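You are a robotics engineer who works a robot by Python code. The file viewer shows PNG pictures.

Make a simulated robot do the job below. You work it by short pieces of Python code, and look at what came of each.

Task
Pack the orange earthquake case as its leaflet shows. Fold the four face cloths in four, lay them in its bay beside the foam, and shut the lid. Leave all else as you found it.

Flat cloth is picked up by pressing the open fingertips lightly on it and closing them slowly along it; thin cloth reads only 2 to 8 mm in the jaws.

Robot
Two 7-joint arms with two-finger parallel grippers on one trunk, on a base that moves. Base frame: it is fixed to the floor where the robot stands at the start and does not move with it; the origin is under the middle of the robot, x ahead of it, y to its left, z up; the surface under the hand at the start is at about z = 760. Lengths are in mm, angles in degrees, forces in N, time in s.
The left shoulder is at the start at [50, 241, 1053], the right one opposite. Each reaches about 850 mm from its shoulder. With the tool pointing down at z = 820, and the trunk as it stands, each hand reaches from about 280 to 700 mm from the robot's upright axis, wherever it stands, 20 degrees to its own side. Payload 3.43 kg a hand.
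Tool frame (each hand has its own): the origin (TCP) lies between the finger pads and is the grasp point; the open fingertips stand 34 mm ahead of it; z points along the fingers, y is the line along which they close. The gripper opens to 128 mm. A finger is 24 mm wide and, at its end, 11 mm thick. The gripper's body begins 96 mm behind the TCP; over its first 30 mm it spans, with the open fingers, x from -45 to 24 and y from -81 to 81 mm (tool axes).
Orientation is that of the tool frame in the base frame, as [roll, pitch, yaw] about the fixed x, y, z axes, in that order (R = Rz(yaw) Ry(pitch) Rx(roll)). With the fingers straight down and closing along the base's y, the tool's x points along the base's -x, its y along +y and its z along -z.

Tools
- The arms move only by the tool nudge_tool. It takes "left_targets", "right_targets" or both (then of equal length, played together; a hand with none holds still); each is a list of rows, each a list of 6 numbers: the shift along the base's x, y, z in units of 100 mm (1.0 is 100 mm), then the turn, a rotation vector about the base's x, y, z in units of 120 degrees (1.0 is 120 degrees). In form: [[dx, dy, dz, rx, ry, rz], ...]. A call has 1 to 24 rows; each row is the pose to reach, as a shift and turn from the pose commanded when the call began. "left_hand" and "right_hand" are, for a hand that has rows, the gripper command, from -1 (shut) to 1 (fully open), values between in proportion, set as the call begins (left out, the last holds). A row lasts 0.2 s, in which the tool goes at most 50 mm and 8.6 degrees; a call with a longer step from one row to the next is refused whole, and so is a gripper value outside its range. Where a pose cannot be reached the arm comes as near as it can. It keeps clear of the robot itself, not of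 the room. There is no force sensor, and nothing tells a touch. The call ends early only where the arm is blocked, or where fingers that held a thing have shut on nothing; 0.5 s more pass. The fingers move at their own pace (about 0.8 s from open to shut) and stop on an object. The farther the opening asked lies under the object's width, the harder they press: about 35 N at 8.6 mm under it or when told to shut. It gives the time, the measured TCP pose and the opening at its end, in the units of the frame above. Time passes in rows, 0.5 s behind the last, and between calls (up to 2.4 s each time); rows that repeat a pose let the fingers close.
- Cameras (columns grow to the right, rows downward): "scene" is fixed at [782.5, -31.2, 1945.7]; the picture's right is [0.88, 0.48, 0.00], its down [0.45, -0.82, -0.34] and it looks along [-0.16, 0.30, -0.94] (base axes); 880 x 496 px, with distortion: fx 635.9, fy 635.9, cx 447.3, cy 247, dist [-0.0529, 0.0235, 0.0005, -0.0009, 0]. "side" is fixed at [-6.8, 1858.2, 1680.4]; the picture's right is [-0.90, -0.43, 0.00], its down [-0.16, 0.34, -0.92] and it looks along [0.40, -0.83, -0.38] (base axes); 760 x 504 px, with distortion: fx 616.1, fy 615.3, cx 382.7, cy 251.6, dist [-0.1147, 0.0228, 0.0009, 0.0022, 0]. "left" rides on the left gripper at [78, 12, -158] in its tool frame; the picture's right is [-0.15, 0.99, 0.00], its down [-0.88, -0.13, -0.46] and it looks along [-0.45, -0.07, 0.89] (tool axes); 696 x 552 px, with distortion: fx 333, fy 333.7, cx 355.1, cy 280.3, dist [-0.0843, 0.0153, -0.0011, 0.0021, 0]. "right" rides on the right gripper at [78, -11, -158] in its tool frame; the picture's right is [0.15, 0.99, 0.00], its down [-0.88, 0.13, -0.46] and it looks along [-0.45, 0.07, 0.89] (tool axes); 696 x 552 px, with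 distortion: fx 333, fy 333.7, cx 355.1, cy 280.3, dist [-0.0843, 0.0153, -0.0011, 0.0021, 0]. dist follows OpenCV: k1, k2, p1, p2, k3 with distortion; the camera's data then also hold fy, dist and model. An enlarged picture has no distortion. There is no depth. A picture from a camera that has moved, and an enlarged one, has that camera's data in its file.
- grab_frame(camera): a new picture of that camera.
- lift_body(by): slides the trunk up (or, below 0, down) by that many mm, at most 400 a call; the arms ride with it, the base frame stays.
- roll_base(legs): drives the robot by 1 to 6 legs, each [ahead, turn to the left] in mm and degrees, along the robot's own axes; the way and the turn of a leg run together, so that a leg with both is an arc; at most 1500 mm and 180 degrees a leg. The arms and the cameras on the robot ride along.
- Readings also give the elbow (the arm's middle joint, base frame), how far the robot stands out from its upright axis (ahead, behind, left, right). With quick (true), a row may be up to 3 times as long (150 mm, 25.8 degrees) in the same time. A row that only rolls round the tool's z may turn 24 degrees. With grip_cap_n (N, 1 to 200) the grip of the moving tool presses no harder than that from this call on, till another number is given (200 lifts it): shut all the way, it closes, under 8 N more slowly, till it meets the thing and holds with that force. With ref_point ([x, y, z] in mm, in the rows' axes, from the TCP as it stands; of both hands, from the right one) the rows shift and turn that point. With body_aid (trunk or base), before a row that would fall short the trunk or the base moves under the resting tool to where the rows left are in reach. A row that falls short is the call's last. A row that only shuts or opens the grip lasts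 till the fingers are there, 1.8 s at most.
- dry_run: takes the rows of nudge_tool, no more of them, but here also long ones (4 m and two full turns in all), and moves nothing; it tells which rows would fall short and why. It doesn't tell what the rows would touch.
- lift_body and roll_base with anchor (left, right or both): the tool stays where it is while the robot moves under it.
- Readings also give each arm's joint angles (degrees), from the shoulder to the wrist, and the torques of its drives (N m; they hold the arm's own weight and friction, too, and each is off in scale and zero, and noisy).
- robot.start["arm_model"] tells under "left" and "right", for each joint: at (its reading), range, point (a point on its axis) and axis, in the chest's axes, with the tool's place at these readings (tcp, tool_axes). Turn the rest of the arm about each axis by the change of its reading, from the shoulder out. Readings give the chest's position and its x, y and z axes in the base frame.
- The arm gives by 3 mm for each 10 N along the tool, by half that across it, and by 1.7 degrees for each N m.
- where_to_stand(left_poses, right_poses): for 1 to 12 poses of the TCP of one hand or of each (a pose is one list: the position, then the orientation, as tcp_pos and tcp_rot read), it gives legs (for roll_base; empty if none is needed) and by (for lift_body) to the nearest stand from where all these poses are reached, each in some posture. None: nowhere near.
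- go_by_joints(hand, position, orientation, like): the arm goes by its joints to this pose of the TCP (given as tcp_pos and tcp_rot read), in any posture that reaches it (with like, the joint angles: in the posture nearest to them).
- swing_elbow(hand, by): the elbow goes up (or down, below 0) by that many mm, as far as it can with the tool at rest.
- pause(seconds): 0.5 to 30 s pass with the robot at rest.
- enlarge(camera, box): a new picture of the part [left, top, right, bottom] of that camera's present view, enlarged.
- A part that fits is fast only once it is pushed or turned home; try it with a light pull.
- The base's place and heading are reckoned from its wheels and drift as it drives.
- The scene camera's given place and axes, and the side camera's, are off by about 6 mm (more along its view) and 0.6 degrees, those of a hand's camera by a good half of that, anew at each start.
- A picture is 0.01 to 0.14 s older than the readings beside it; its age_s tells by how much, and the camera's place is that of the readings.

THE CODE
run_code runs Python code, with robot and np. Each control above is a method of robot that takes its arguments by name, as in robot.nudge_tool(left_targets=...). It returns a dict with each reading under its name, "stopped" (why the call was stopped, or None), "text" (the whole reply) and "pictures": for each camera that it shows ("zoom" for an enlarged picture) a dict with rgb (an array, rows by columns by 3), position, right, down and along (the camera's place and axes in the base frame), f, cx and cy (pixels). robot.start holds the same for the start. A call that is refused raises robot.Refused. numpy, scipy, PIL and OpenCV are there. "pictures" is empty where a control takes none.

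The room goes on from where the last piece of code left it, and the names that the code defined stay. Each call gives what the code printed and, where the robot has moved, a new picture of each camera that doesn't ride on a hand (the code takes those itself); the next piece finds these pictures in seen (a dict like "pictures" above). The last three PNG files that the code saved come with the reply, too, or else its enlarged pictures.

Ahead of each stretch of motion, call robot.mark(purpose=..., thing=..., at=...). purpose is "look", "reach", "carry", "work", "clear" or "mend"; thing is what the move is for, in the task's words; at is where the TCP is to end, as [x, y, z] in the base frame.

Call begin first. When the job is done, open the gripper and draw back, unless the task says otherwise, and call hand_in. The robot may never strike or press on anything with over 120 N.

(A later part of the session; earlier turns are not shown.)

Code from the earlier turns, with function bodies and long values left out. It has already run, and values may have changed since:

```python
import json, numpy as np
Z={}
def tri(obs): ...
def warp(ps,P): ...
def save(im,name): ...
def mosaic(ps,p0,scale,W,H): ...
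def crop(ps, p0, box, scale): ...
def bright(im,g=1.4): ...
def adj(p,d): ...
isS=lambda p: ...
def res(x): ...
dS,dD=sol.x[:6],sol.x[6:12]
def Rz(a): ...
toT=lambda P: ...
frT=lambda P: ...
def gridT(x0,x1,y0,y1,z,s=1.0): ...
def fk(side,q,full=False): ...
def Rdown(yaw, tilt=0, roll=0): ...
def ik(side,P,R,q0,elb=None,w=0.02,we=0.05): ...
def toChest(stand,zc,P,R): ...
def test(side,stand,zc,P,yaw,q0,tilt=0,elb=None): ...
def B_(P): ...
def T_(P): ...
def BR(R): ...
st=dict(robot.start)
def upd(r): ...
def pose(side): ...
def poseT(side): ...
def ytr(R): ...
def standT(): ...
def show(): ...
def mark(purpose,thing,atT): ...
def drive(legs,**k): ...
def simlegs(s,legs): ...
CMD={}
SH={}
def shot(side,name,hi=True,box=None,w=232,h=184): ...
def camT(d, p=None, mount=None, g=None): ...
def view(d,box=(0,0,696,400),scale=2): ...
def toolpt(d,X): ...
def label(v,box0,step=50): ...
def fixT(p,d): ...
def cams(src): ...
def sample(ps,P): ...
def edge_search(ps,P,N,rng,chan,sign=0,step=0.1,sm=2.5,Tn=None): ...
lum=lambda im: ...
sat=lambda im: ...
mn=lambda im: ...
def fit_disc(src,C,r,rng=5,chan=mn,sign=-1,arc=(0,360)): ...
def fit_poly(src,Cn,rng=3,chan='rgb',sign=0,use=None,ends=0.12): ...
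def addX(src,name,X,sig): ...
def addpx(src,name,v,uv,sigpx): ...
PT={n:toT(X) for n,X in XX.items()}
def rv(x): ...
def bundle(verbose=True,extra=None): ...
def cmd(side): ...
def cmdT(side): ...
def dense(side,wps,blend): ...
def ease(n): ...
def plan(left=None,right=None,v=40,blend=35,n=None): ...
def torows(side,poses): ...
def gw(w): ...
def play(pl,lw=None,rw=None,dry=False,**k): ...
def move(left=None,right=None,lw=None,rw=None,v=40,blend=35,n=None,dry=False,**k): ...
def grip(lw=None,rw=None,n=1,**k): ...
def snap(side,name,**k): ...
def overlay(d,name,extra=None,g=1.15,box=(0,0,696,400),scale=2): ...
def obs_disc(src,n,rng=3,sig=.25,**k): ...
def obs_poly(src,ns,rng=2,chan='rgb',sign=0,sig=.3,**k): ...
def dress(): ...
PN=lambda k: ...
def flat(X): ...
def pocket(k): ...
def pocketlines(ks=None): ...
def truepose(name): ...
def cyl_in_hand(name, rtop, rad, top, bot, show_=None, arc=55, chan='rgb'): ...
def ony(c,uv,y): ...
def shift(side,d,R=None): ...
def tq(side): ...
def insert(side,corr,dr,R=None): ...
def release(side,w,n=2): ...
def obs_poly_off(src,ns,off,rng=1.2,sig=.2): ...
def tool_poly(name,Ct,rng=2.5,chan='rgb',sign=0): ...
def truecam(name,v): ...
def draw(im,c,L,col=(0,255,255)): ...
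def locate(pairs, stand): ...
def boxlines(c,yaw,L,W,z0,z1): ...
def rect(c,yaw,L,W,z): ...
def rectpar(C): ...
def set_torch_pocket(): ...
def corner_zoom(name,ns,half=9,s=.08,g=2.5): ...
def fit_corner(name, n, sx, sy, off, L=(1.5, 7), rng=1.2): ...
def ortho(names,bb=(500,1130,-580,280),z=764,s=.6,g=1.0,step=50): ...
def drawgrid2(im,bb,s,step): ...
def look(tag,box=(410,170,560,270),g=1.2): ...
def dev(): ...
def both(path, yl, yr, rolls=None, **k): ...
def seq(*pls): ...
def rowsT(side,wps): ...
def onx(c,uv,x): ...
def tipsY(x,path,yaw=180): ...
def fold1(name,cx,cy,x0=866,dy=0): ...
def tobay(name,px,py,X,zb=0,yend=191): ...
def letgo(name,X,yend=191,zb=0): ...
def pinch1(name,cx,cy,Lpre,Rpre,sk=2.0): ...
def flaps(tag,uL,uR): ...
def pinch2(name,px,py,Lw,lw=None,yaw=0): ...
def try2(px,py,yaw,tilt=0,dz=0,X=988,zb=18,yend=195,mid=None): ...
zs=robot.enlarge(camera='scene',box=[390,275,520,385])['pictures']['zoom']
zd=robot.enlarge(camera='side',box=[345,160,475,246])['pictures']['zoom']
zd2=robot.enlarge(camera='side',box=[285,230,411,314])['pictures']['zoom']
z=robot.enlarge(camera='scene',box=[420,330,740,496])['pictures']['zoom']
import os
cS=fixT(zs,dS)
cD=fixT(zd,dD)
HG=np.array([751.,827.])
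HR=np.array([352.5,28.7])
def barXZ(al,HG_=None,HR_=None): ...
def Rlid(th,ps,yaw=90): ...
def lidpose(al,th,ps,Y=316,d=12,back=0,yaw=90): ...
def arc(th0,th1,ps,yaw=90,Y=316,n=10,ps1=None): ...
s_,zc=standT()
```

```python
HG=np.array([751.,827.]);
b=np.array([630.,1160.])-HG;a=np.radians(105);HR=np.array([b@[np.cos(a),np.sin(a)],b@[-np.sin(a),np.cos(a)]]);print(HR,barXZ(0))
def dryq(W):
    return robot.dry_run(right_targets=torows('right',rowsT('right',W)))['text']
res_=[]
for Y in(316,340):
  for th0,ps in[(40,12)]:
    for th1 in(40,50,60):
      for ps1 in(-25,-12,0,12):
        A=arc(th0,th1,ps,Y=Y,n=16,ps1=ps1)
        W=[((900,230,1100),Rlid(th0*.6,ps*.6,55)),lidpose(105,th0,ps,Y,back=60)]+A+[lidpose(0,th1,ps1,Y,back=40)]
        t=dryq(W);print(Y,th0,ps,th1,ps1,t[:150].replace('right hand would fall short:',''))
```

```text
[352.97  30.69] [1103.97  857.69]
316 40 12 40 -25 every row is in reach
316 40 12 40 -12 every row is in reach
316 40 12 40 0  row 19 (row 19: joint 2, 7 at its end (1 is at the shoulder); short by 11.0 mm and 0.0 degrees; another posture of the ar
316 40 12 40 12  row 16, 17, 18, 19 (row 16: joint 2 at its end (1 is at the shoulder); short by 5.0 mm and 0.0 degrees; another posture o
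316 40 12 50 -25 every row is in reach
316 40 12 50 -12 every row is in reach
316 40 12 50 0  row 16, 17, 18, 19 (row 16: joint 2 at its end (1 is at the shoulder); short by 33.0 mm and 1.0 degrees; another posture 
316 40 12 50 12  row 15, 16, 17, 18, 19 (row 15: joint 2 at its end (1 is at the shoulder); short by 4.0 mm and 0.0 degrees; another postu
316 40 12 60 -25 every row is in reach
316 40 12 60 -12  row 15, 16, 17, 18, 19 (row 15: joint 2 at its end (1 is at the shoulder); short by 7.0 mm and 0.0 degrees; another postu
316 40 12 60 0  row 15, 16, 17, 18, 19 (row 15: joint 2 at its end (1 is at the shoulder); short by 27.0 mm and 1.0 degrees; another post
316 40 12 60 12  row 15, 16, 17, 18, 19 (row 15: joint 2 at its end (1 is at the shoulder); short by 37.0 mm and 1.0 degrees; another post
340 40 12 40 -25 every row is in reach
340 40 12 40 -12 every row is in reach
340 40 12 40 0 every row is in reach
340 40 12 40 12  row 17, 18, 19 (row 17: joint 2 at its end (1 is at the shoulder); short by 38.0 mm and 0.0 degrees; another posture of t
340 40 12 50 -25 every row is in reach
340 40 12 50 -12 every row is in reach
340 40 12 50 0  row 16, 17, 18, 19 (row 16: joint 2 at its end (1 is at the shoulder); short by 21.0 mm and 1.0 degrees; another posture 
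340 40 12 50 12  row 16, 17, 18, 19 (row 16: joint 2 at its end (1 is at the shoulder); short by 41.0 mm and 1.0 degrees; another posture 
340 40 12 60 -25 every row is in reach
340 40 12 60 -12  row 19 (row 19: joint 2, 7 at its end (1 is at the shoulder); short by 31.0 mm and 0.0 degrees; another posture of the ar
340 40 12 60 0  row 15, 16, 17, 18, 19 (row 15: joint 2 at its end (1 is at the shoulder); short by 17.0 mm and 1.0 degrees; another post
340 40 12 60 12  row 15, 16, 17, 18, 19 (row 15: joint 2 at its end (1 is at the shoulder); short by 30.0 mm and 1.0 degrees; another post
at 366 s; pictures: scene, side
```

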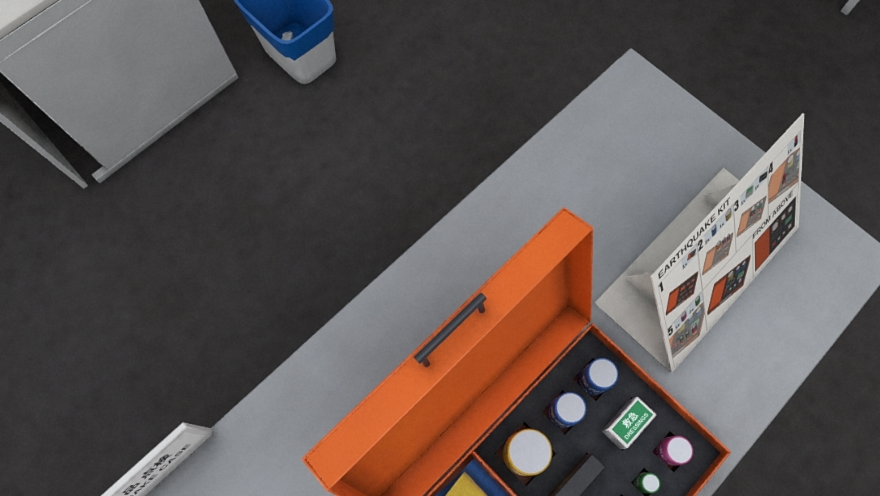

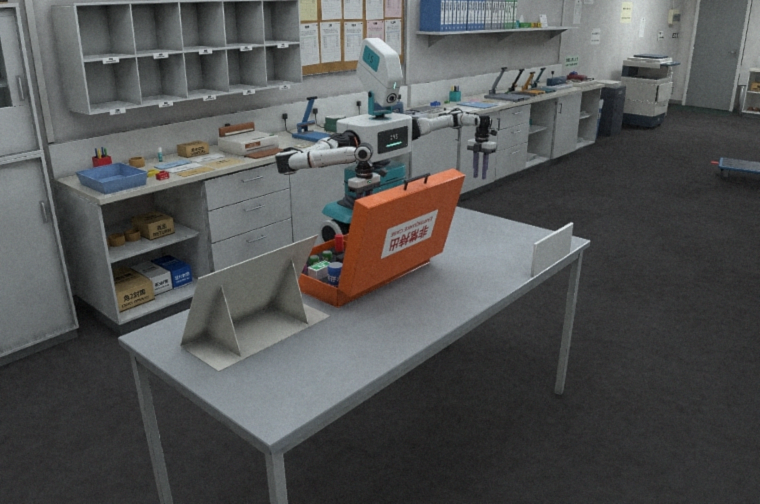

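```python
import re
for up in(0,90):
 for yaw in(90,-90):
  for Y,th0,ps,th1,ps1 in[(325,42,0,45,0),(325,42,0,55,0),(325,42,0,65,0),(325,42,5,50,-10),(325,42,5,60,-10),(325,35,5,50,-15),(325,45,-10,50,-10)]:
        A=arc(th0,th1,ps,yaw=yaw,Y=Y,n=16,ps1=ps1)
        W=[((900,230,1120),Rlid(th0*.6,ps*.6,yaw*.6)),lidpose(105,th0,ps,Y,back=60,yaw=yaw)]+A+[lidpose(0,th1,ps1,Y,back=40,yaw=yaw)]
        W=[(np.array(p)-[0,0,up],R) for p,R in W]
        t=dryq(W);print(up,yaw,Y,th0,ps,th1,ps1,re.sub(r' \(1 is at the shoulder\)','',t).replace('right hand would fall short:','')[:110])
```

```text
0 90 325 42 0 45 0  row 3, 16, 17, 18, 19 (row 3: the arm is stretched; short by 37.0 mm and 0.0 degrees; another posture of the 
0 90 325 42 0 55 0  row 3 (row 3: the arm is stretched; short by 37.0 mm and 0.0 degrees; another posture of the arm reaches the 
0 90 325 42 0 65 0  row 3 (row 3: the arm is stretched; short by 37.0 mm and 0.0 degrees; another posture of the arm reaches the 
0 90 325 42 5 50 -10 every row is in reach
0 90 325 42 5 60 -10  row 16, 17, 18, 19 (row 16: joint 2 at its end; short by 45.0 mm and 2.0 degrees; another posture of the arm 
0 90 325 35 5 50 -15  row 2, 3 (row 2: the arm is stretched; short by 22.0 mm and 3.0 degrees; another posture of the arm reaches t
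0 90 325 45 -10 50 -10  row 2, 3 (row 2: the arm is stretched; short by 17.0 mm and 3.0 degrees; another posture of the arm reaches t
0 -90 325 42 0 45 0  row 3 (row 3: the arm is stretched; short by 31.0 mm and 0.0 degrees; another posture of the arm reaches the 
0 -90 325 42 0 55 0  row 3 (row 3: the arm is stretched; short by 31.0 mm and 0.0 degrees; another posture of the arm reaches the 
0 -90 325 42 0 65 0  row 3 (row 3: the arm is stretched; short by 31.0 mm and 0.0 degrees; another posture of the arm reaches the 
0 -90 325 42 5 50 -10 every row is in reach
0 -90 325 42 5 60 -10  row 16, 17, 18, 19 (row 16: joint 2 at its end; short by 45.0 mm and 2.0 degrees; another posture of the arm 
0 -90 325 35 5 50 -15  row 2, 3 (row 2: the arm is stretched; short by 22.0 mm and 3.0 degrees; another posture of the arm reaches t
0 -90 325 45 -10 50 -10  row 2, 3 (row 2: the arm is stretched; short by 19.0 mm and 3.0 degrees; another posture of the arm reaches t
90 90 325 42 0 45 0 every row is in reach
90 90 325 42 0 55 0  row 18, 19 (row 18: joint 2, 7 at its end; short by 9.0 mm and 0.0 degrees; another posture of the arm reache
90 90 325 42 0 65 0  row 16, 17, 18, 19 (row 16: joint 2, 7 at its end; short by 40.0 mm and 2.0 degrees; another posture of the a
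90 90 325 42 5 50 -10 every row is in reach
90 90 325 42 5 60 -10  row 17, 18, 19 (row 17: joint 2, 7 at its end; short by 6.0 mm and 0.0 degrees; another posture of the arm re
90 90 325 35 5 50 -15 every row is in reach
90 90 325 45 -10 50 -10 every row is in reach
90 -90 325 42 0 45 0 every row is in reach
90 -90 325 42 0 55 0 every row is in reach
90 -90 325 42 0 65 0 every row is in reach
90 -90 325 42 5 50 -10 every row is in reach
90 -90 325 42 5 60 -10 every row is in reach
90 -90 325 35 5 50 -15 every row is in reach
90 -90 325 45 -10 50 -10 every row is in reach
at 366 s; pictures: scene, side
```

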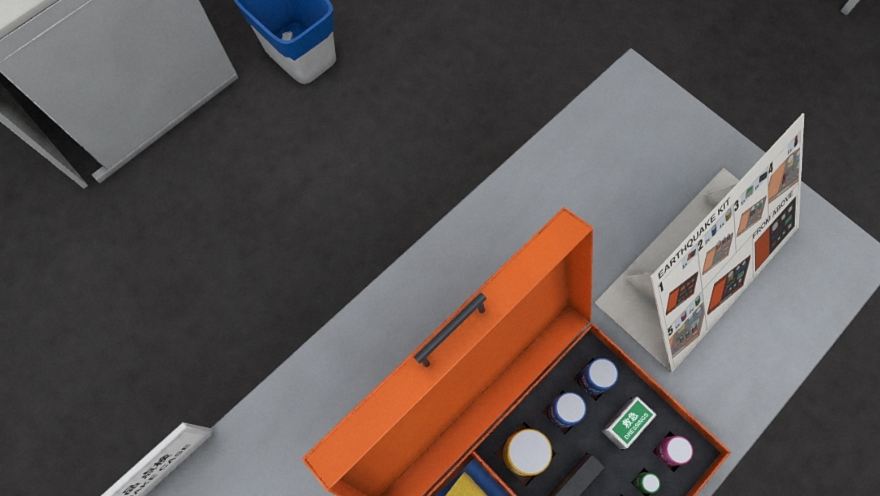

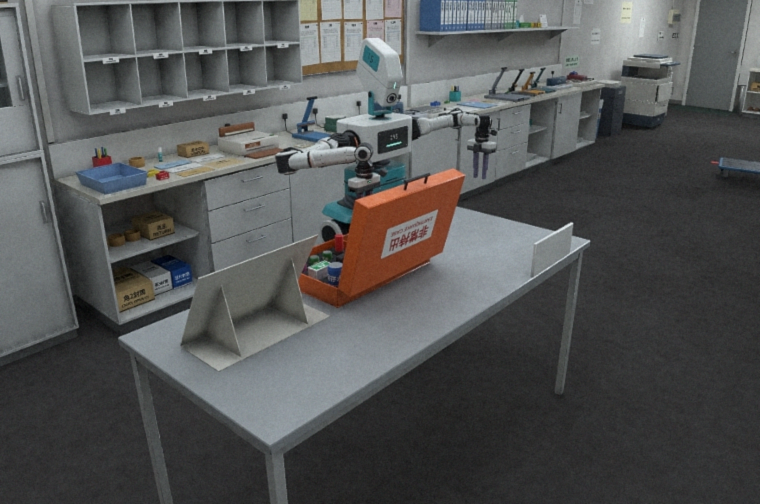

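```python
HG=np.array([749.5,827.5]);b=np.array([630.,1160.])-HG;a=np.radians(105);HR=np.array([b@[np.cos(a),np.sin(a)],b@[-np.sin(a),np.cos(a)]]);print(HR,barXZ(0))
YH=318;TH0,TH1=40,60
g0=lidpose(105,TH0,0,YH,d=11,yaw=-90)
W=[((880,245,1190),Rlid(TH0*.6,0,-55)),lidpose(105,TH0,0,YH,d=11,back=90,yaw=-90),lidpose(105,TH0,0,YH,d=11,back=45,yaw=-90)]
A=[lidpose(105*(1-t),TH0+(TH1-TH0)*t,0,YH,d=11,yaw=-90) for t in np.linspace(0,1,18)]+[lidpose(0,TH1,0,YH,back=50,yaw=-90)]
t=dryq([(np.array(p)-[0,0,90],R) for p,R in W+A]);print(t)
if 'every row' in t:
    mark('reach','lid',g0[0])
    r=upd(robot.lift_body(by=90));CMD.clear();print(r['stopped'],standT());dev()
    pl=plan(right=W,v=42,blend=40)
    t=play(seq(pl,{'right':rowsT('right',A[::2]+[A[-2]])}),dry=True)
    if 'every row' in t and not r['stopped']:
        r=play(pl,rw=25);dev();print(st['right_joint angles'])
d=snap('right','lid1',w=348,h=276)
bx=barXZ(105)
overlay(d,'a.png',extra=[np.array([[bx[0],258,bx[1]],[bx[0],378,bx[1]]])],box=(0,0,696,480),scale=1.6)
```

```text
[352.1   29.37] [1101.6   856.87]
every row is in reach
None (array([1334.67, -228.85,  179.85]), np.float64(1210.374524962886))
left [ 984.73 -619.66 1027.47] dev [0. 0. 0.] w 34.4 [ 7.19 -4.18  5.85 -0.95]
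right [ 986.87  176.58 1019.57] dev [0. 0. 0.] w 31.5 [9.34 0.37 8.19 0.06]
dry 26 every row is in reach
left [ 984.95 -619.68 1027.97] dev [ 0.22 -0.02  0.5 ] w 34.4 [ 6.71 -4.39  5.64 -1.01]
right [ 673.88  318.24 1212.37] dev [0.17 0.24 0.28] w 24.5 [19.73 -2.63  4.92  3.24]
[97.9, 49.9, -55.5, 42.8, -110.1, 81.4, 78.0]
at 371 s; pictures: scene, side, a.png
```

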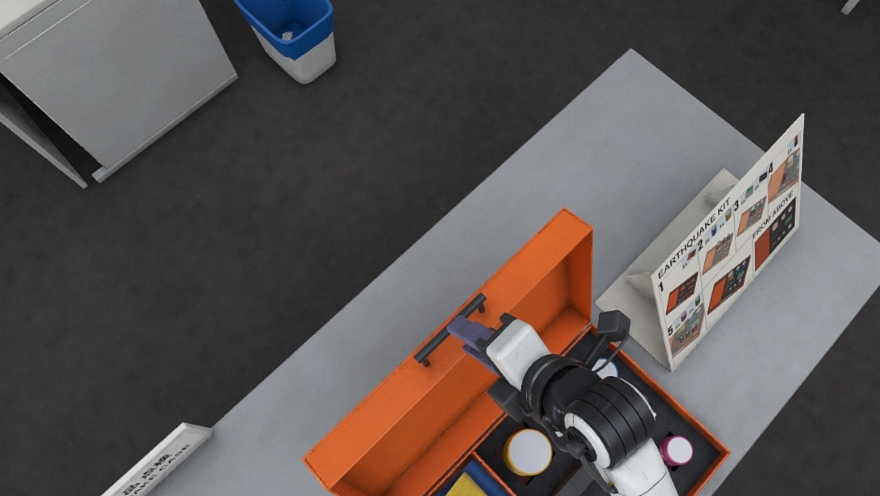

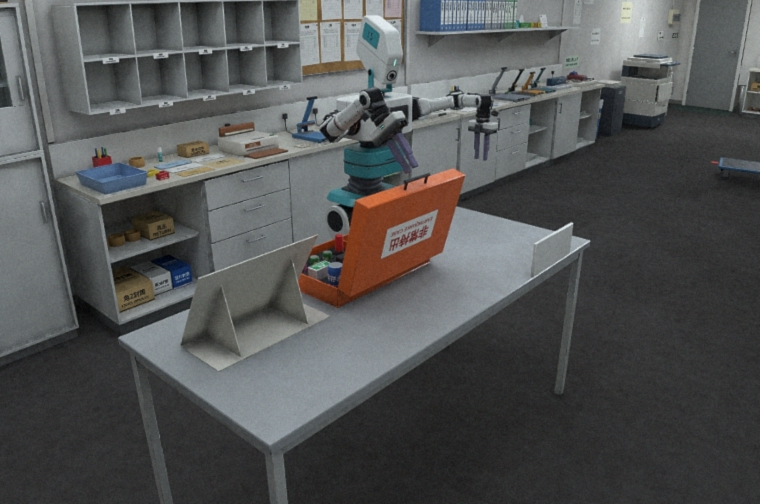

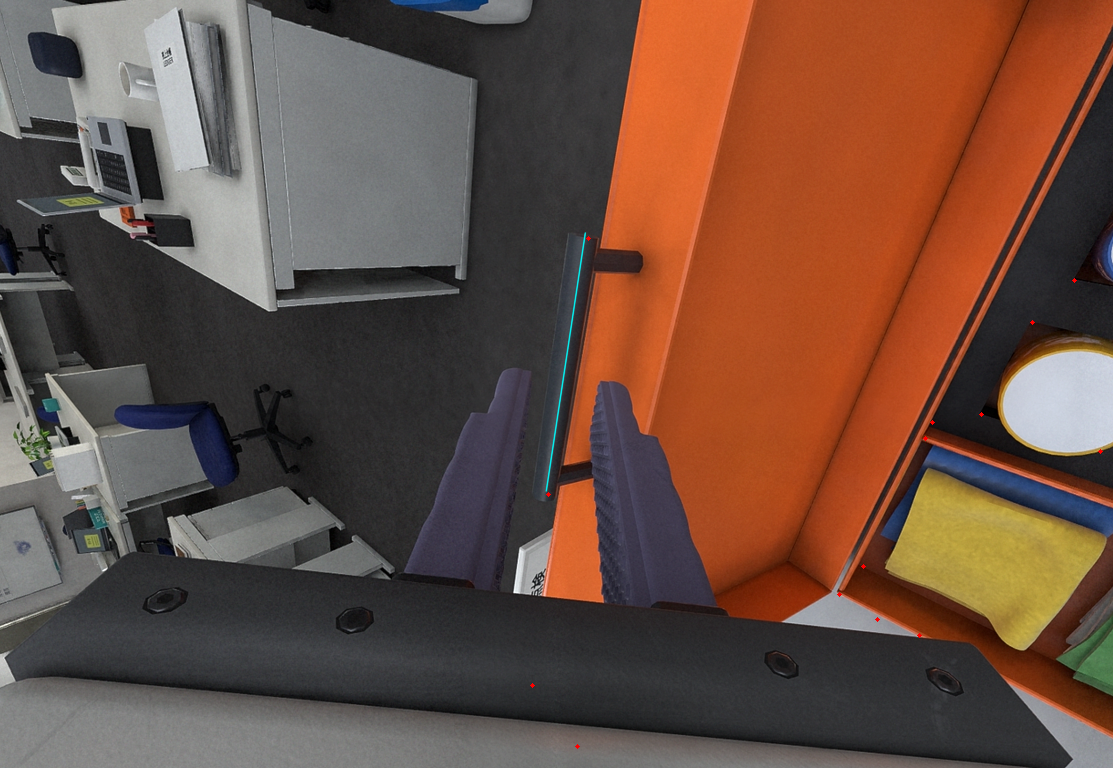

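```python
z=robot.enlarge(camera='right',box=[500,255,696,470])['pictures']['zoom'];save(bright(z['rgb'],1.25),'a.png');Z['lidc']=z
z2=robot.enlarge(camera='right',box=[290,130,440,330])['pictures']['zoom'];Z['lidb']=z2
d=SH['lid1'];c=camT(d,z2);im=bright(z2['rgb'],1.3).copy()
for y in(258,378):
    a=np.linspace(0,2*np.pi,40);draw(im,c,np.c_[bx[0]+6*np.cos(a),y+0*a,bx[1]+6*np.sin(a)])
save(im,'b.png')
for nm in('y_rel','g_rel'):
    print(nm,SH[nm].keys())
```

```text
y_rel dict_keys(['side', 'raw', 'pose', 'G', 'w', 'tiles', 'stand'])
g_rel dict_keys(['side', 'raw', 'pose', 'G', 'w', 'tiles', 'stand', 'v'])
at 371 s; pictures: a.png, b.png
```

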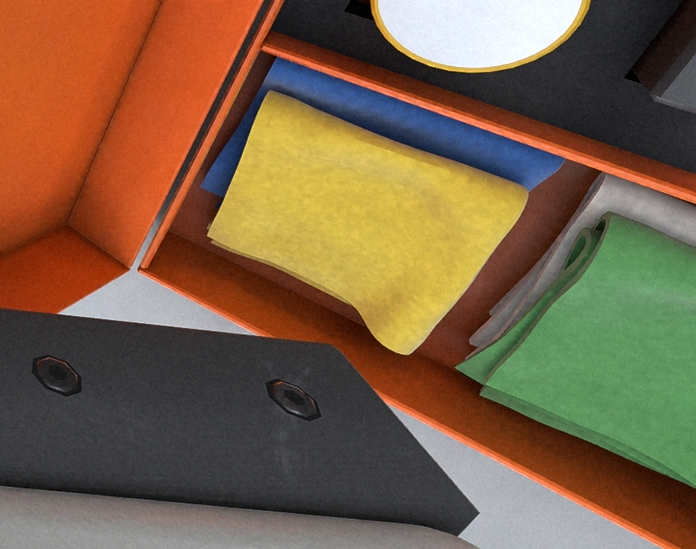

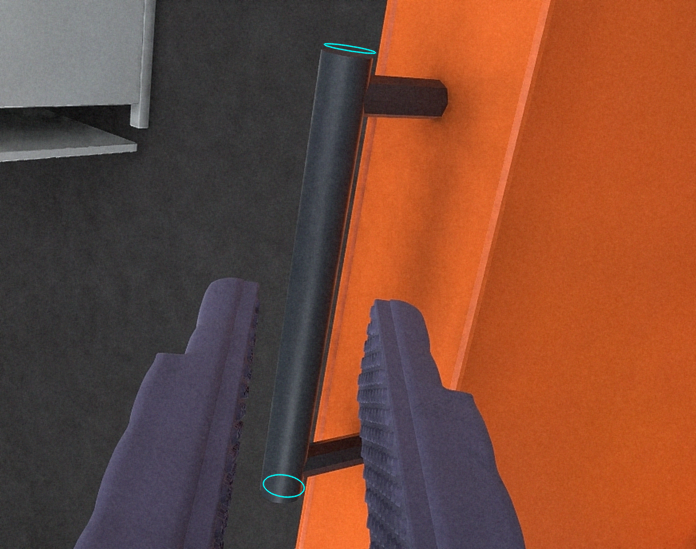

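```python
d1=SH['y_rel'];d2=SH['g_rel'];d3=SH['lid1'];d4=SH['g_bay']
v1=view(d1,(230,200,350,300),5);v2=view(d2,(230,10,350,110),5);v4=view(d4,(150,0,270,100),5)
save(np.hstack([bright(v['rgb'],1.25) for v in(v1,v2,v4)]),'a.png')
z3=robot.enlarge(camera='right',box=[570,330,660,410])['pictures']['zoom'];save(bright(z3['rgb'],1.3),'b.png')
print([camT(x)['position'] for x in(d1,d2,d4,d3)])
```

```text
[array([ 759.05,  167.22, 1086.85]), array([ 908.2 ,  167.99, 1086.64]), array([908.23, 224.75, 991.92]), array([ 766.24,  397.1 , 1338.33])]
at 371 s; pictures: a.png, b.png
```

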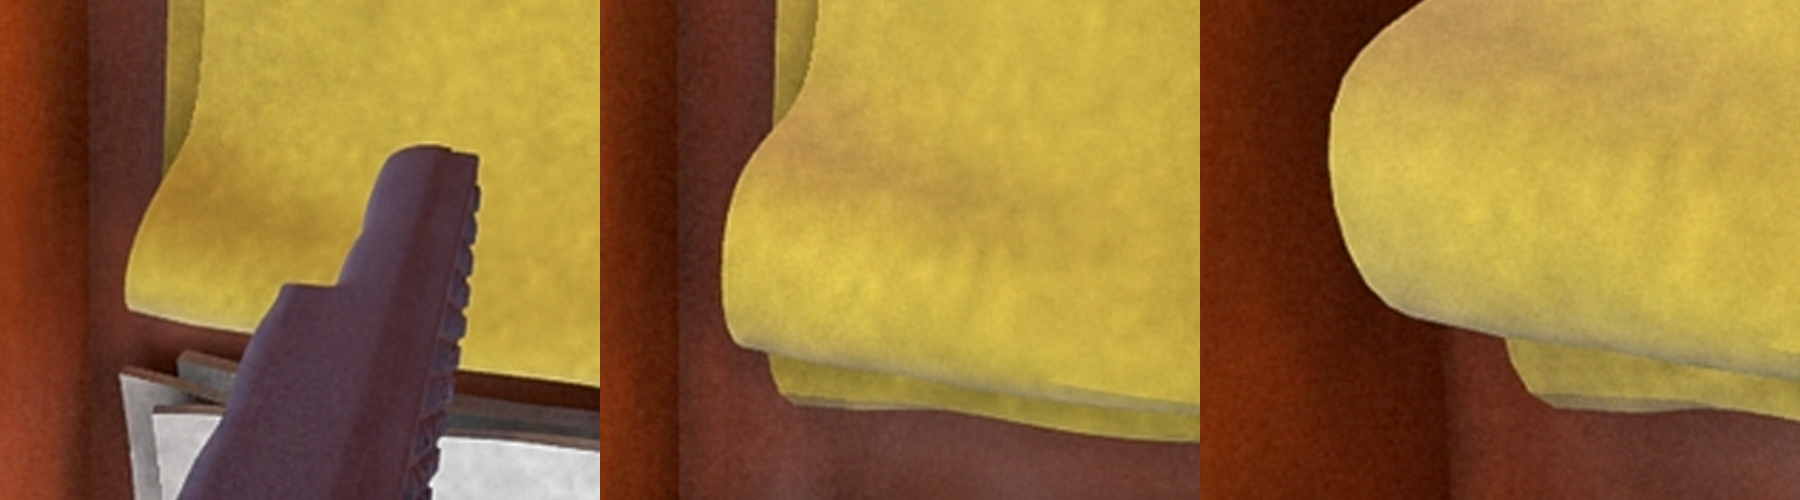

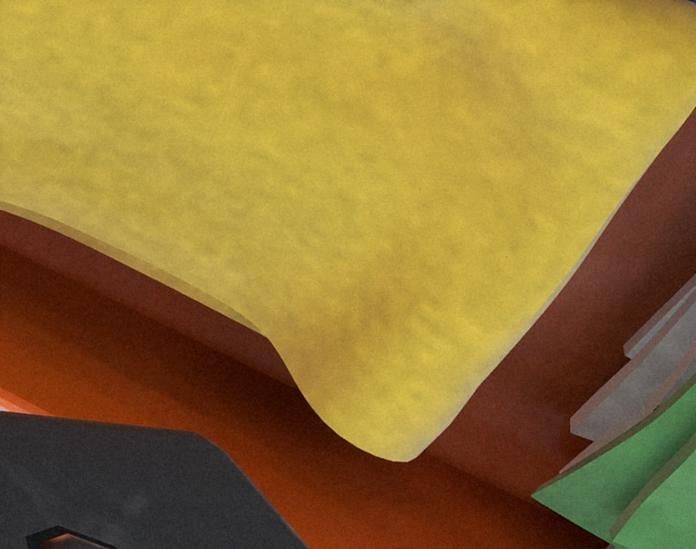

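```python
c1,c2,c4,c3=camT(d1,v1),camT(d2,v2),camT(d4,v4),camT(d3,z3)
print('loop top',tri([(c1,(128,280)),(c2,(722-600,270)),(c4,(1329-1200,160)),(c3,(385,458))]))
print('dip',tri([(c1,(196,120)),(c2,(805-600,90)),(c3,(265,332))]))
print('lower crease',tri([(c2,(788-600,402)),(c4,(1540-1200,402))]))
# back left corner and the crease corners of the yellow cloth
cz=camT(d3,Z['lidc']);va=view(d1,(0,0,696,480),1.6);ca=camT(d1,va);cg=camT(d2,d2['v'])
print('yellow BL',tri([(ca,(427,198)),(cz,(208,237))]),'BR',tri([(ca,(657,219)),(cz,(268,91))]),'FR',tri([(cg,(671,158)),(cz,(527,193))]))
print('green BR',tri([(cg,(660,233)),(cz,(608,213))]),'green BL',tri([(cg,(421,206)),(cz,(482,385))]))
```

```text
loop top (array([889.19,  95.07, 810.43]), [0.8, 1.4, 1.9, 1.6])
dip (array([864.79, 100.97, 788.97]), [1.2, 0.6, 0.7])
lower crease (array([904.96,  96.15, 777.44]), [0.0, 0.0])
yellow BL (array([779.67,  98.21, 786.69]), [0.4, 0.4]) BR (array([771.87, 214.42, 799.73]), [1.2, 1.2]) FR (array([894.5 , 213.91, 805.4 ]), [0.7, 0.7])
green BR (array([926.62, 216.79, 798.31]), [1.5, 1.5]) green BL (array([930.36,  98.09, 802.87]), [1.8, 1.8])
at 371 s; pictures: none, as the robot has not moved
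```

```python
mark('reach','lid',g0[0])
pl=plan(right=[g0],n=4)
t=play(seq(pl,{'right':rowsT('right',A)}),dry=True)
if 'every row' in t:
    r=play(pl);dev()
    if not r['stopped'] and np.linalg.norm(poseT('right')[0]-g0[0])<2:
        grip(rw=0,grip_cap_n=15);dev()
d=snap('right','lid2',w=348,h=276)
z2=robot.enlarge(camera='right',box=[250,110,480,330])['pictures']['zoom'];save(bright(z2['rgb'],1.3),'a.png')
z=robot.enlarge(camera='side',box=[380,150,460,204])['pictures']['zoom'];save(bright(z['rgb'],1.3),'b.png')
```

```text
dry 23 every row is in reach
left [ 984.77 -619.75 1027.87] dev [ 0.04 -0.09  0.4 ] w 34.4 [ 7.17 -4.69  5.95 -0.75]
right [ 644.15  318.1  1177.77] dev [-0.63  0.1   0.16] w 24.5 [19.84 -1.74  4.28  3.38]
left [ 984.86 -619.71 1027.87] dev [ 0.13 -0.06  0.4 ] w 34.4 [ 6.95 -4.64  5.65 -0.69]
right [ 645.06  318.79 1177.77] dev [0.28 0.79 0.16] w 11.9 [20.88 -2.18  4.19  3.71]
at 374 s; pictures: scene, side, a.png, b.png
```

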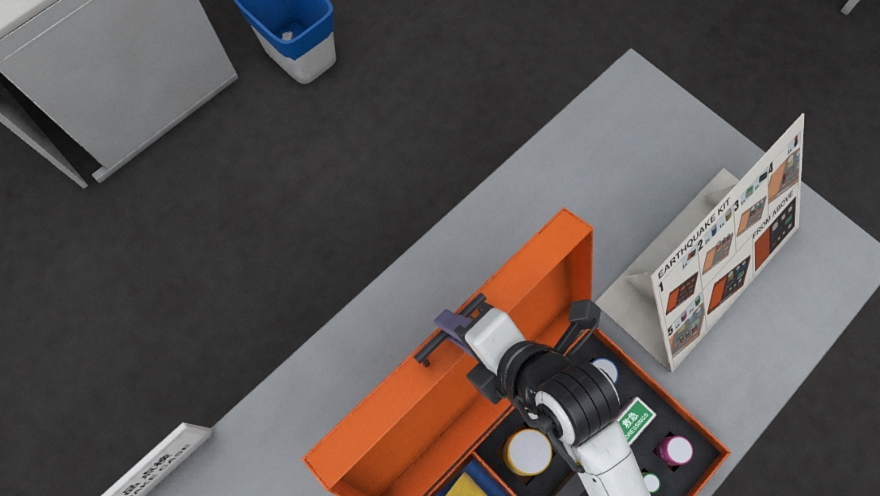

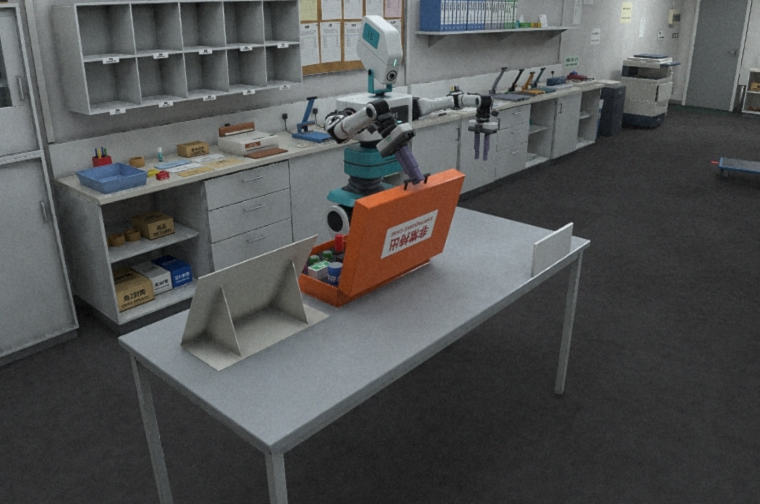

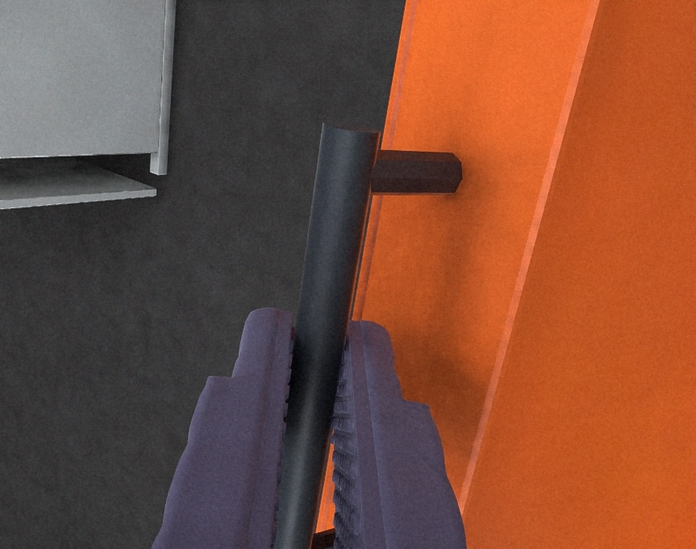

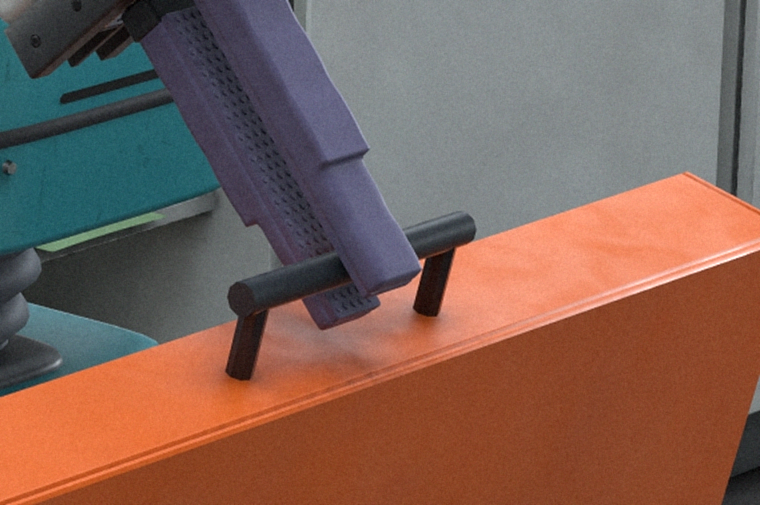

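```python
def lp(al,back=0): return lidpose(al,TH0+(TH1-TH0)*(1-al/105),0,YH,d=11,back=back,yaw=-90)
als=[103,98,91.5,84.5,77.5,70.5,63.5,56.5,50,45]
pl={'right':rowsT('right',[lp(a) for a in als])}
t=play(seq(pl,{'right':rowsT('right',[lp(a) for a in(38,31,24,17,10,5,0)]+[lp(0,50)])}),dry=True)
if 'every row' in t:
    mark('work','lid',lp(0)[0])
    r=play(pl);dev();print(st['right_joint angles'],st['right_joint torques'])
d=snap('right','lid3',w=348,h=276)
z2=robot.enlarge(camera='right',box=[250,110,480,330])['pictures']['zoom'];save(bright(z2['rgb'],1.3),'a.png')
z=robot.enlarge(camera='side',box=[280,165,490,315])['pictures']['zoom'];c=fixT(z,dD);im=bright(z['rgb'],1.3).copy()
def lidlines(al):
    a=np.radians(al);e=np.array([np.cos(a),np.sin(a)]);n=np.array([-np.sin(a),np.cos(a)])
    q=[HG+e*u+n*w for u,w in[(4,0),(322,0),(322,54),(4,54),(4,0)]]
    return [np.array([[x,y,z_] for x,z_ in q]) for y in(73,560)]+[np.array([[754,560,760],[1072,560,760],[1072,560,827],[754,560,827],[754,560,760],[754,73,760]])]
for L_ in lidlines(45): draw(im,c,L_)
save(im,'b.png')
```

```text
dry 18 every row is in reach
left [ 984.93 -619.9  1027.97] dev [ 0.2  -0.24  0.5 ] w 34.4 [ 7.03 -4.93  5.54 -0.82]
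right [ 996.62  316.78 1111.87] dev [ 0.93 -1.22  0.29] w 11.7 [-1.87 -1.02  9.21 -1.43]
[86.0, 131.2, -78.5, 123.2, -74.7, 44.6, 79.5] [-1.87, -1.02, 9.21, -1.43, -0.33, -1.19, -0.05]
at 376 s; pictures: scene, side, a.png, b.png
```

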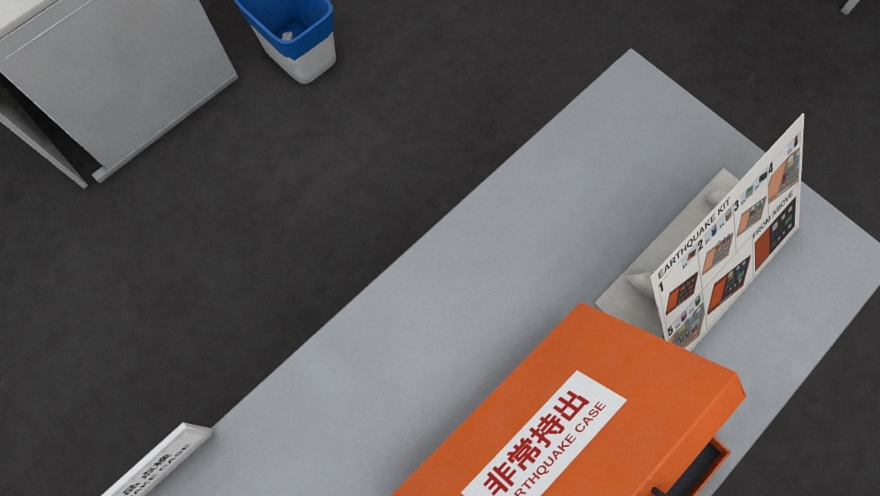

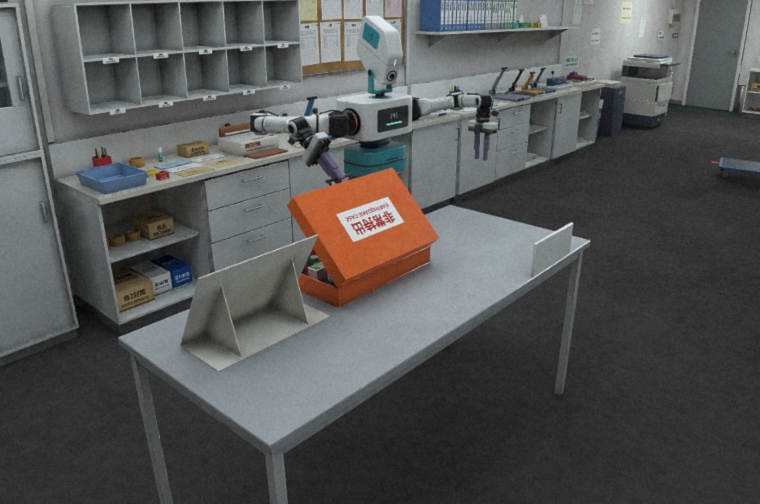

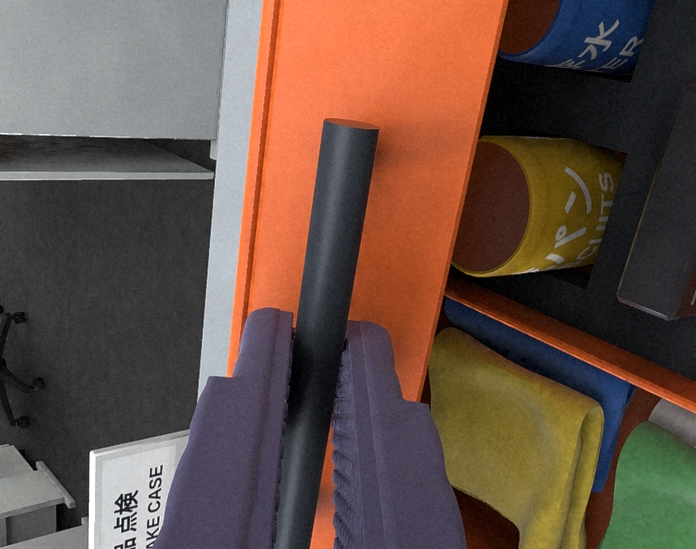

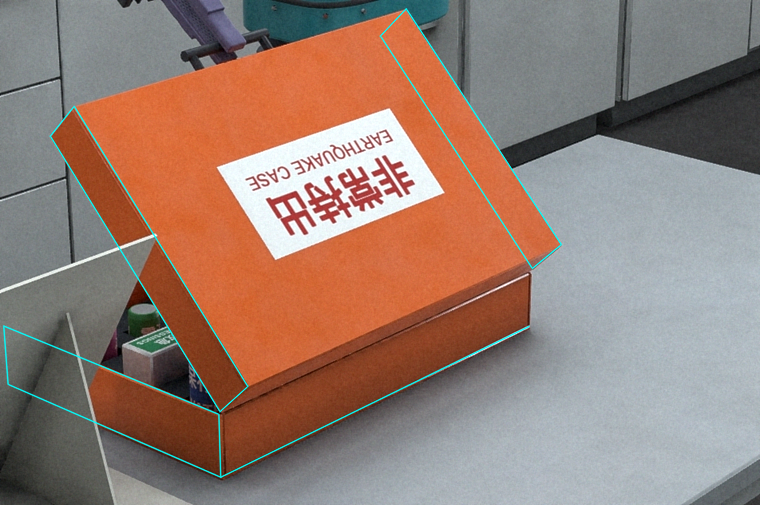

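```python
def lp2(al,back=0,th1=55): 
    th45=TH0+(TH1-TH0)*(1-45/105);return lidpose(al,th45+(th1-th45)*(1-al/45),0,YH,d=11,back=back,yaw=-90)
als=[42.5,37,30.5,24,18,12.5,8,4.5,2,0.6,-0.2]
pl={'right':rowsT('right',[lp2(a) for a in als])}
t=play(seq(pl,{'right':rowsT('right',[lp2(0,25),lp2(0,50)])}),dry=True)
if 'every row' in t:
    r=play(pl);dev();print(st['right_joint angles'],st['right_joint torques'])
d=snap('right','lid4',w=348,h=276)
v=view(d,(0,0,696,480),1.6);d['v']=v;save(bright(v['rgb'],1.2),'a.png')
z=robot.enlarge(camera='side',box=[270,190,460,316])['pictures']['zoom'];c=fixT(z,dD);im=bright(z['rgb'],1.3).copy()
for L_ in lidlines(0): draw(im,c,L_)
save(im,'b.png')
```

```text
dry 13 every row is in reach
left [ 984.86 -620.25 1027.77] dev [ 0.13 -0.59  0.3 ] w 34.4 [ 7.03 -3.79  5.18 -0.6 ]
right [1119.9   316.91  870.17] dev [-0.64 -1.09  1.35] w 11.9 [-9.35 -1.46  7.25  0.23]
[96.7, 146.8, -131.4, 113.1, -38.2, 21.6, 1.7] [-9.35, -1.46, 7.25, 0.23, -0.03, -0.73, -0.1]
at 379 s; pictures: scene, side, a.png, b.png
```

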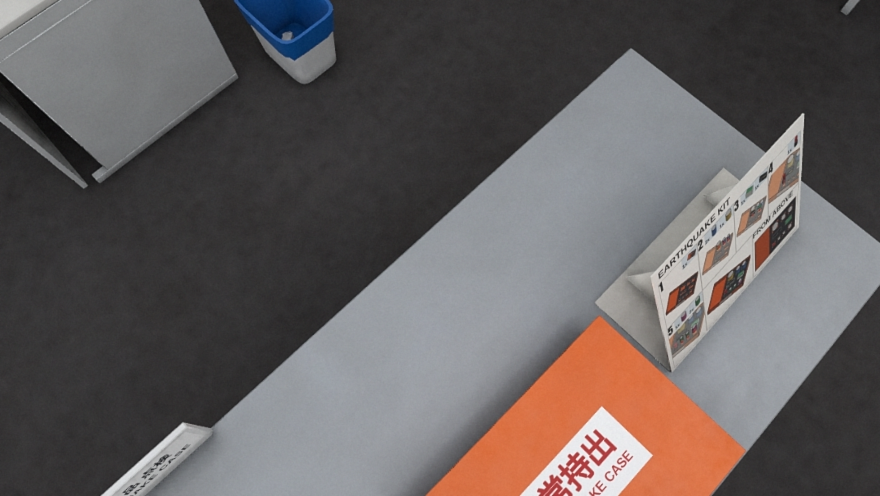

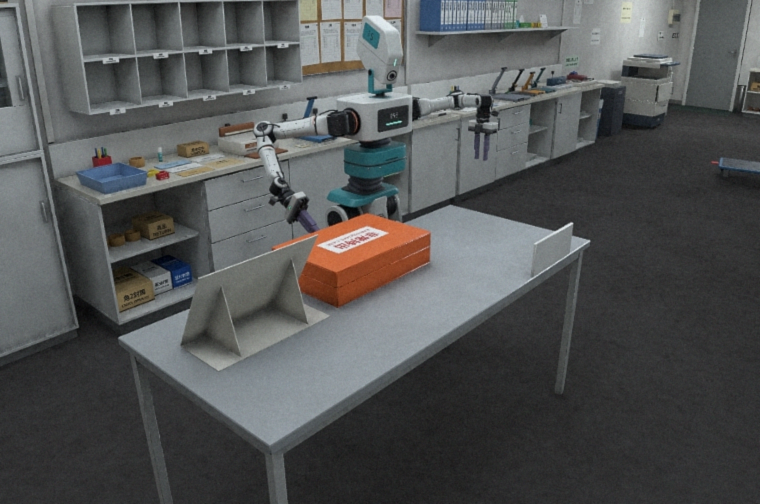

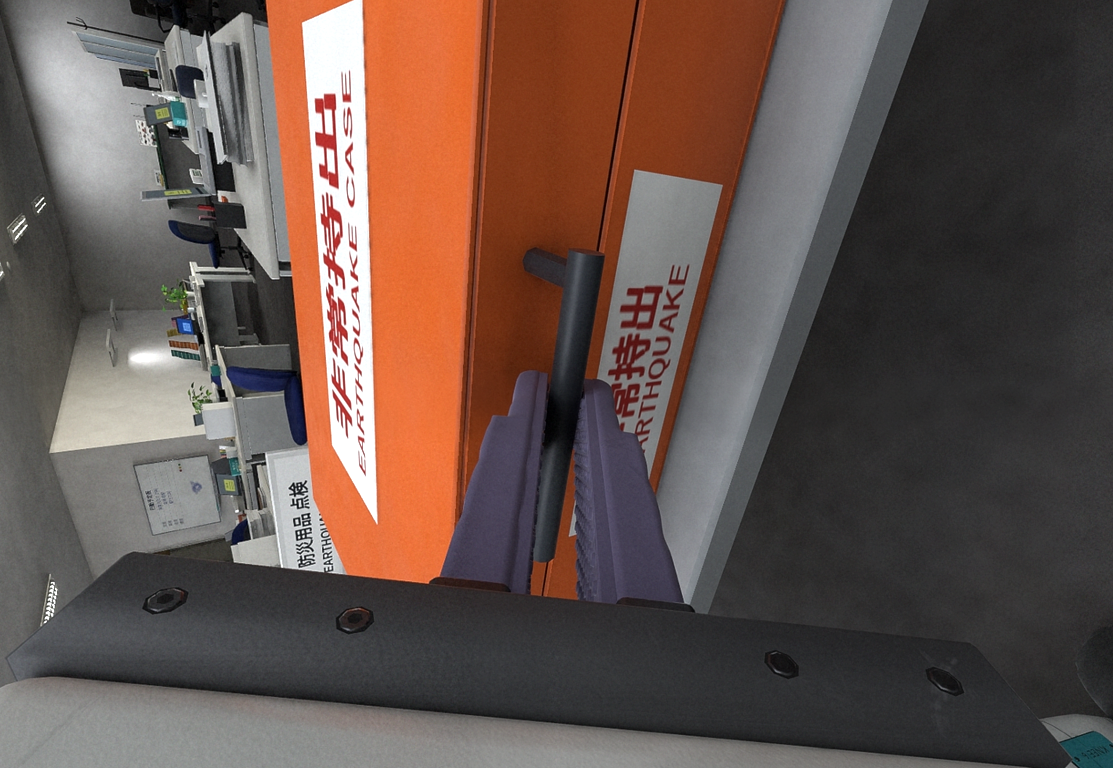

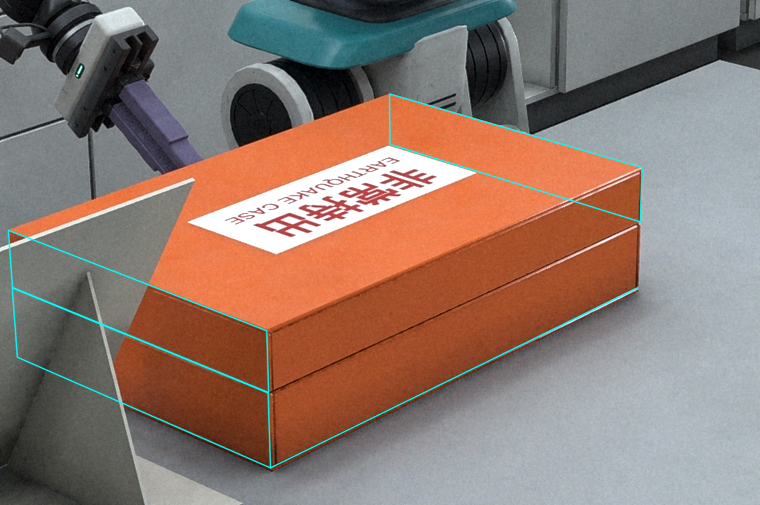

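```python
end=np.array([1140,320,1030.])
p1={'right':rowsT('right',[lp2(0),lp2(0),lp2(0,4),lp2(0,18),lp2(0,36)])}
p36=lp2(0,36)
W2=[(p36[0]+[6,2,22],Rlid(52,0,-90)),(p36[0]+[6,4,55],Rlid(47,0,-90)),(p36[0]+[2,4,92],Rlid(41,0,-90)),(p36[0]+[-3,4,122],Rlid(36,0,-90)),(p36[0]+[-5,4,136],Rlid(34,0,-90))]
p2={'right':rowsT('right',W2)}
t=play(seq(p1,p2),dry=True)
if 'every row' in t:
    mark('clear','lid',W2[-1][0])
    r=play(p1,rw=26);dev()
    if not r['stopped']:
        p2['left']=[cmd('left')]*len(W2)
        r=play(p2,lw=128,rw=128);dev()
d=snap('right','lid5',w=348,h=276)
v=view(d,(0,0,696,480),1.6);d['v']=v;save(bright(v['rgb'],1.2),'a.png')
z=robot.enlarge(camera='side',box=[270,190,460,316])['pictures']['zoom'];save(bright(z['rgb'],1.3),'b.png')
```

```text
dry 10 right hand would fall short: row 9, 10 (row 9: joint 2 at its end (1 is at the shoulder); short by 16.0 mm and 3.0 degrees; another posture of the arm reaches the last pose; with body_aid the robot looks for a place from which the rows are in reach)
at 379 s; pictures: scene, side, a.png, b.png
```

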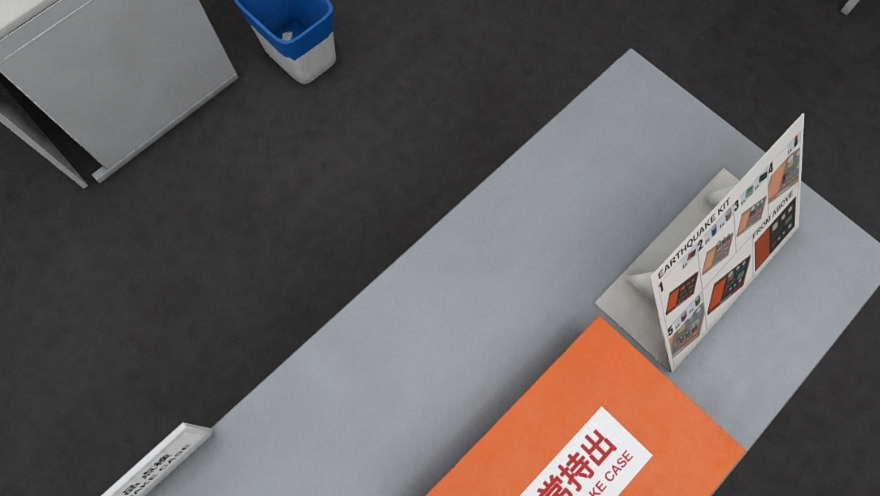

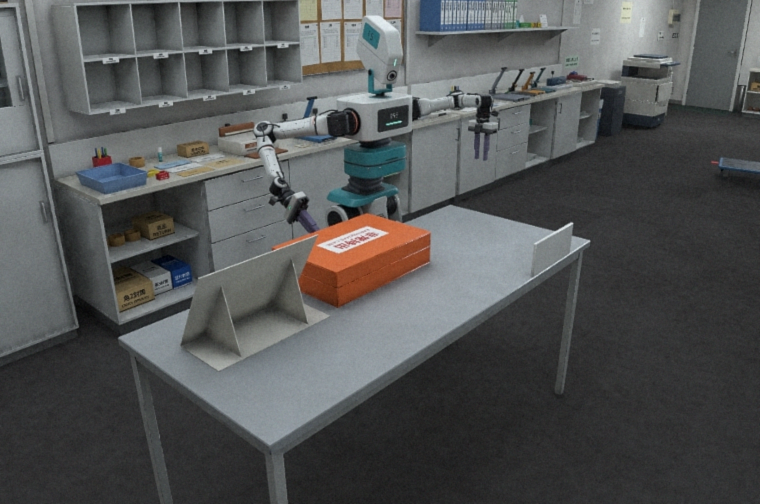

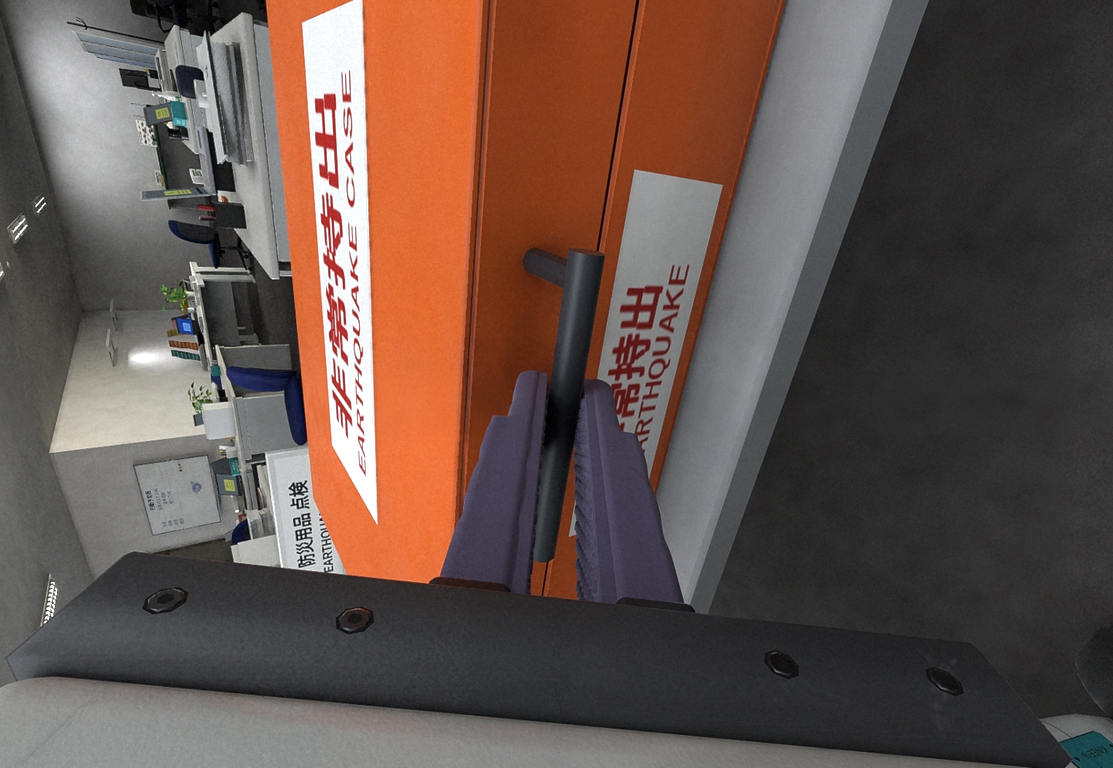

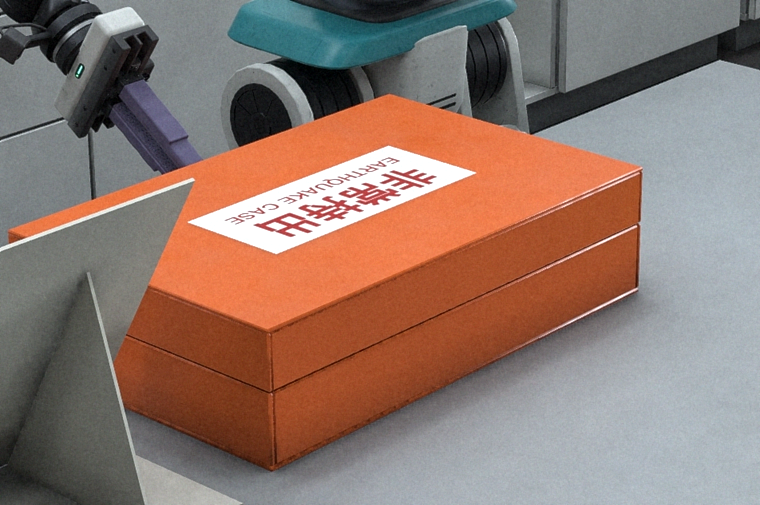

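```python
good=None
for dx,dy,dz,th in[(0,50,125,25),(-10,60,125,20),(-20,70,120,20),(0,80,110,25)]:
    W2=[(p36[0]+np.array([dx*k+8*np.sin(np.pi*k),dy*k,dz*k]),Rlid(55+(th-55)*k,0,-90)) for k in(.1,.28,.5,.72,.9,1)]
    p2={'right':rowsT('right',W2)}
    t=play(seq(p1,p2),dry=True)
    if 'every row' in t: good=W2;break
if good:
    mark('clear','lid',W2[-1][0])
    r=play(p1,rw=26);dev()
    if not r['stopped']:
        p2['left']=[cmd('left')]*len(W2)
        r=play(p2,lw=128,rw=128);dev();print(st['right_joint angles'])
d=snap('right','lid5',w=348,h=276)
v=view(d,(0,0,696,480),1.6);d['v']=v;save(bright(v['rgb'],1.2),'a.png')
z=robot.enlarge(camera='side',box=[270,190,460,316])['pictures']['zoom'];save(bright(z['rgb'],1.3),'b.png')
```

```text
dry 11 every row is in reach
left [ 984.73 -619.66 1027.77] dev [0.  0.  0.3] w 34.4 [ 6.57 -3.8   5.41 -0.48]
right [1150.49  318.14  891.47] dev [0.56 0.14 0.76] w 25.7 [-7.46 -1.27  6.7   1.6 ]
left [ 985.01 -619.55 1027.67] dev [0.28 0.11 0.2 ] w 128.0 [ 6.93 -3.79  5.84 -1.08]
right [1149.95  367.39 1016.37] dev [ 0.02 -0.61  0.66] w 128.0 [-1.13  5.24  4.23 -2.93]
[24.8, 146.3, -82.2, 115.9, -8.1, 31.0, 13.4]
at 382 s; pictures: scene, side, a.png, b.png
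```

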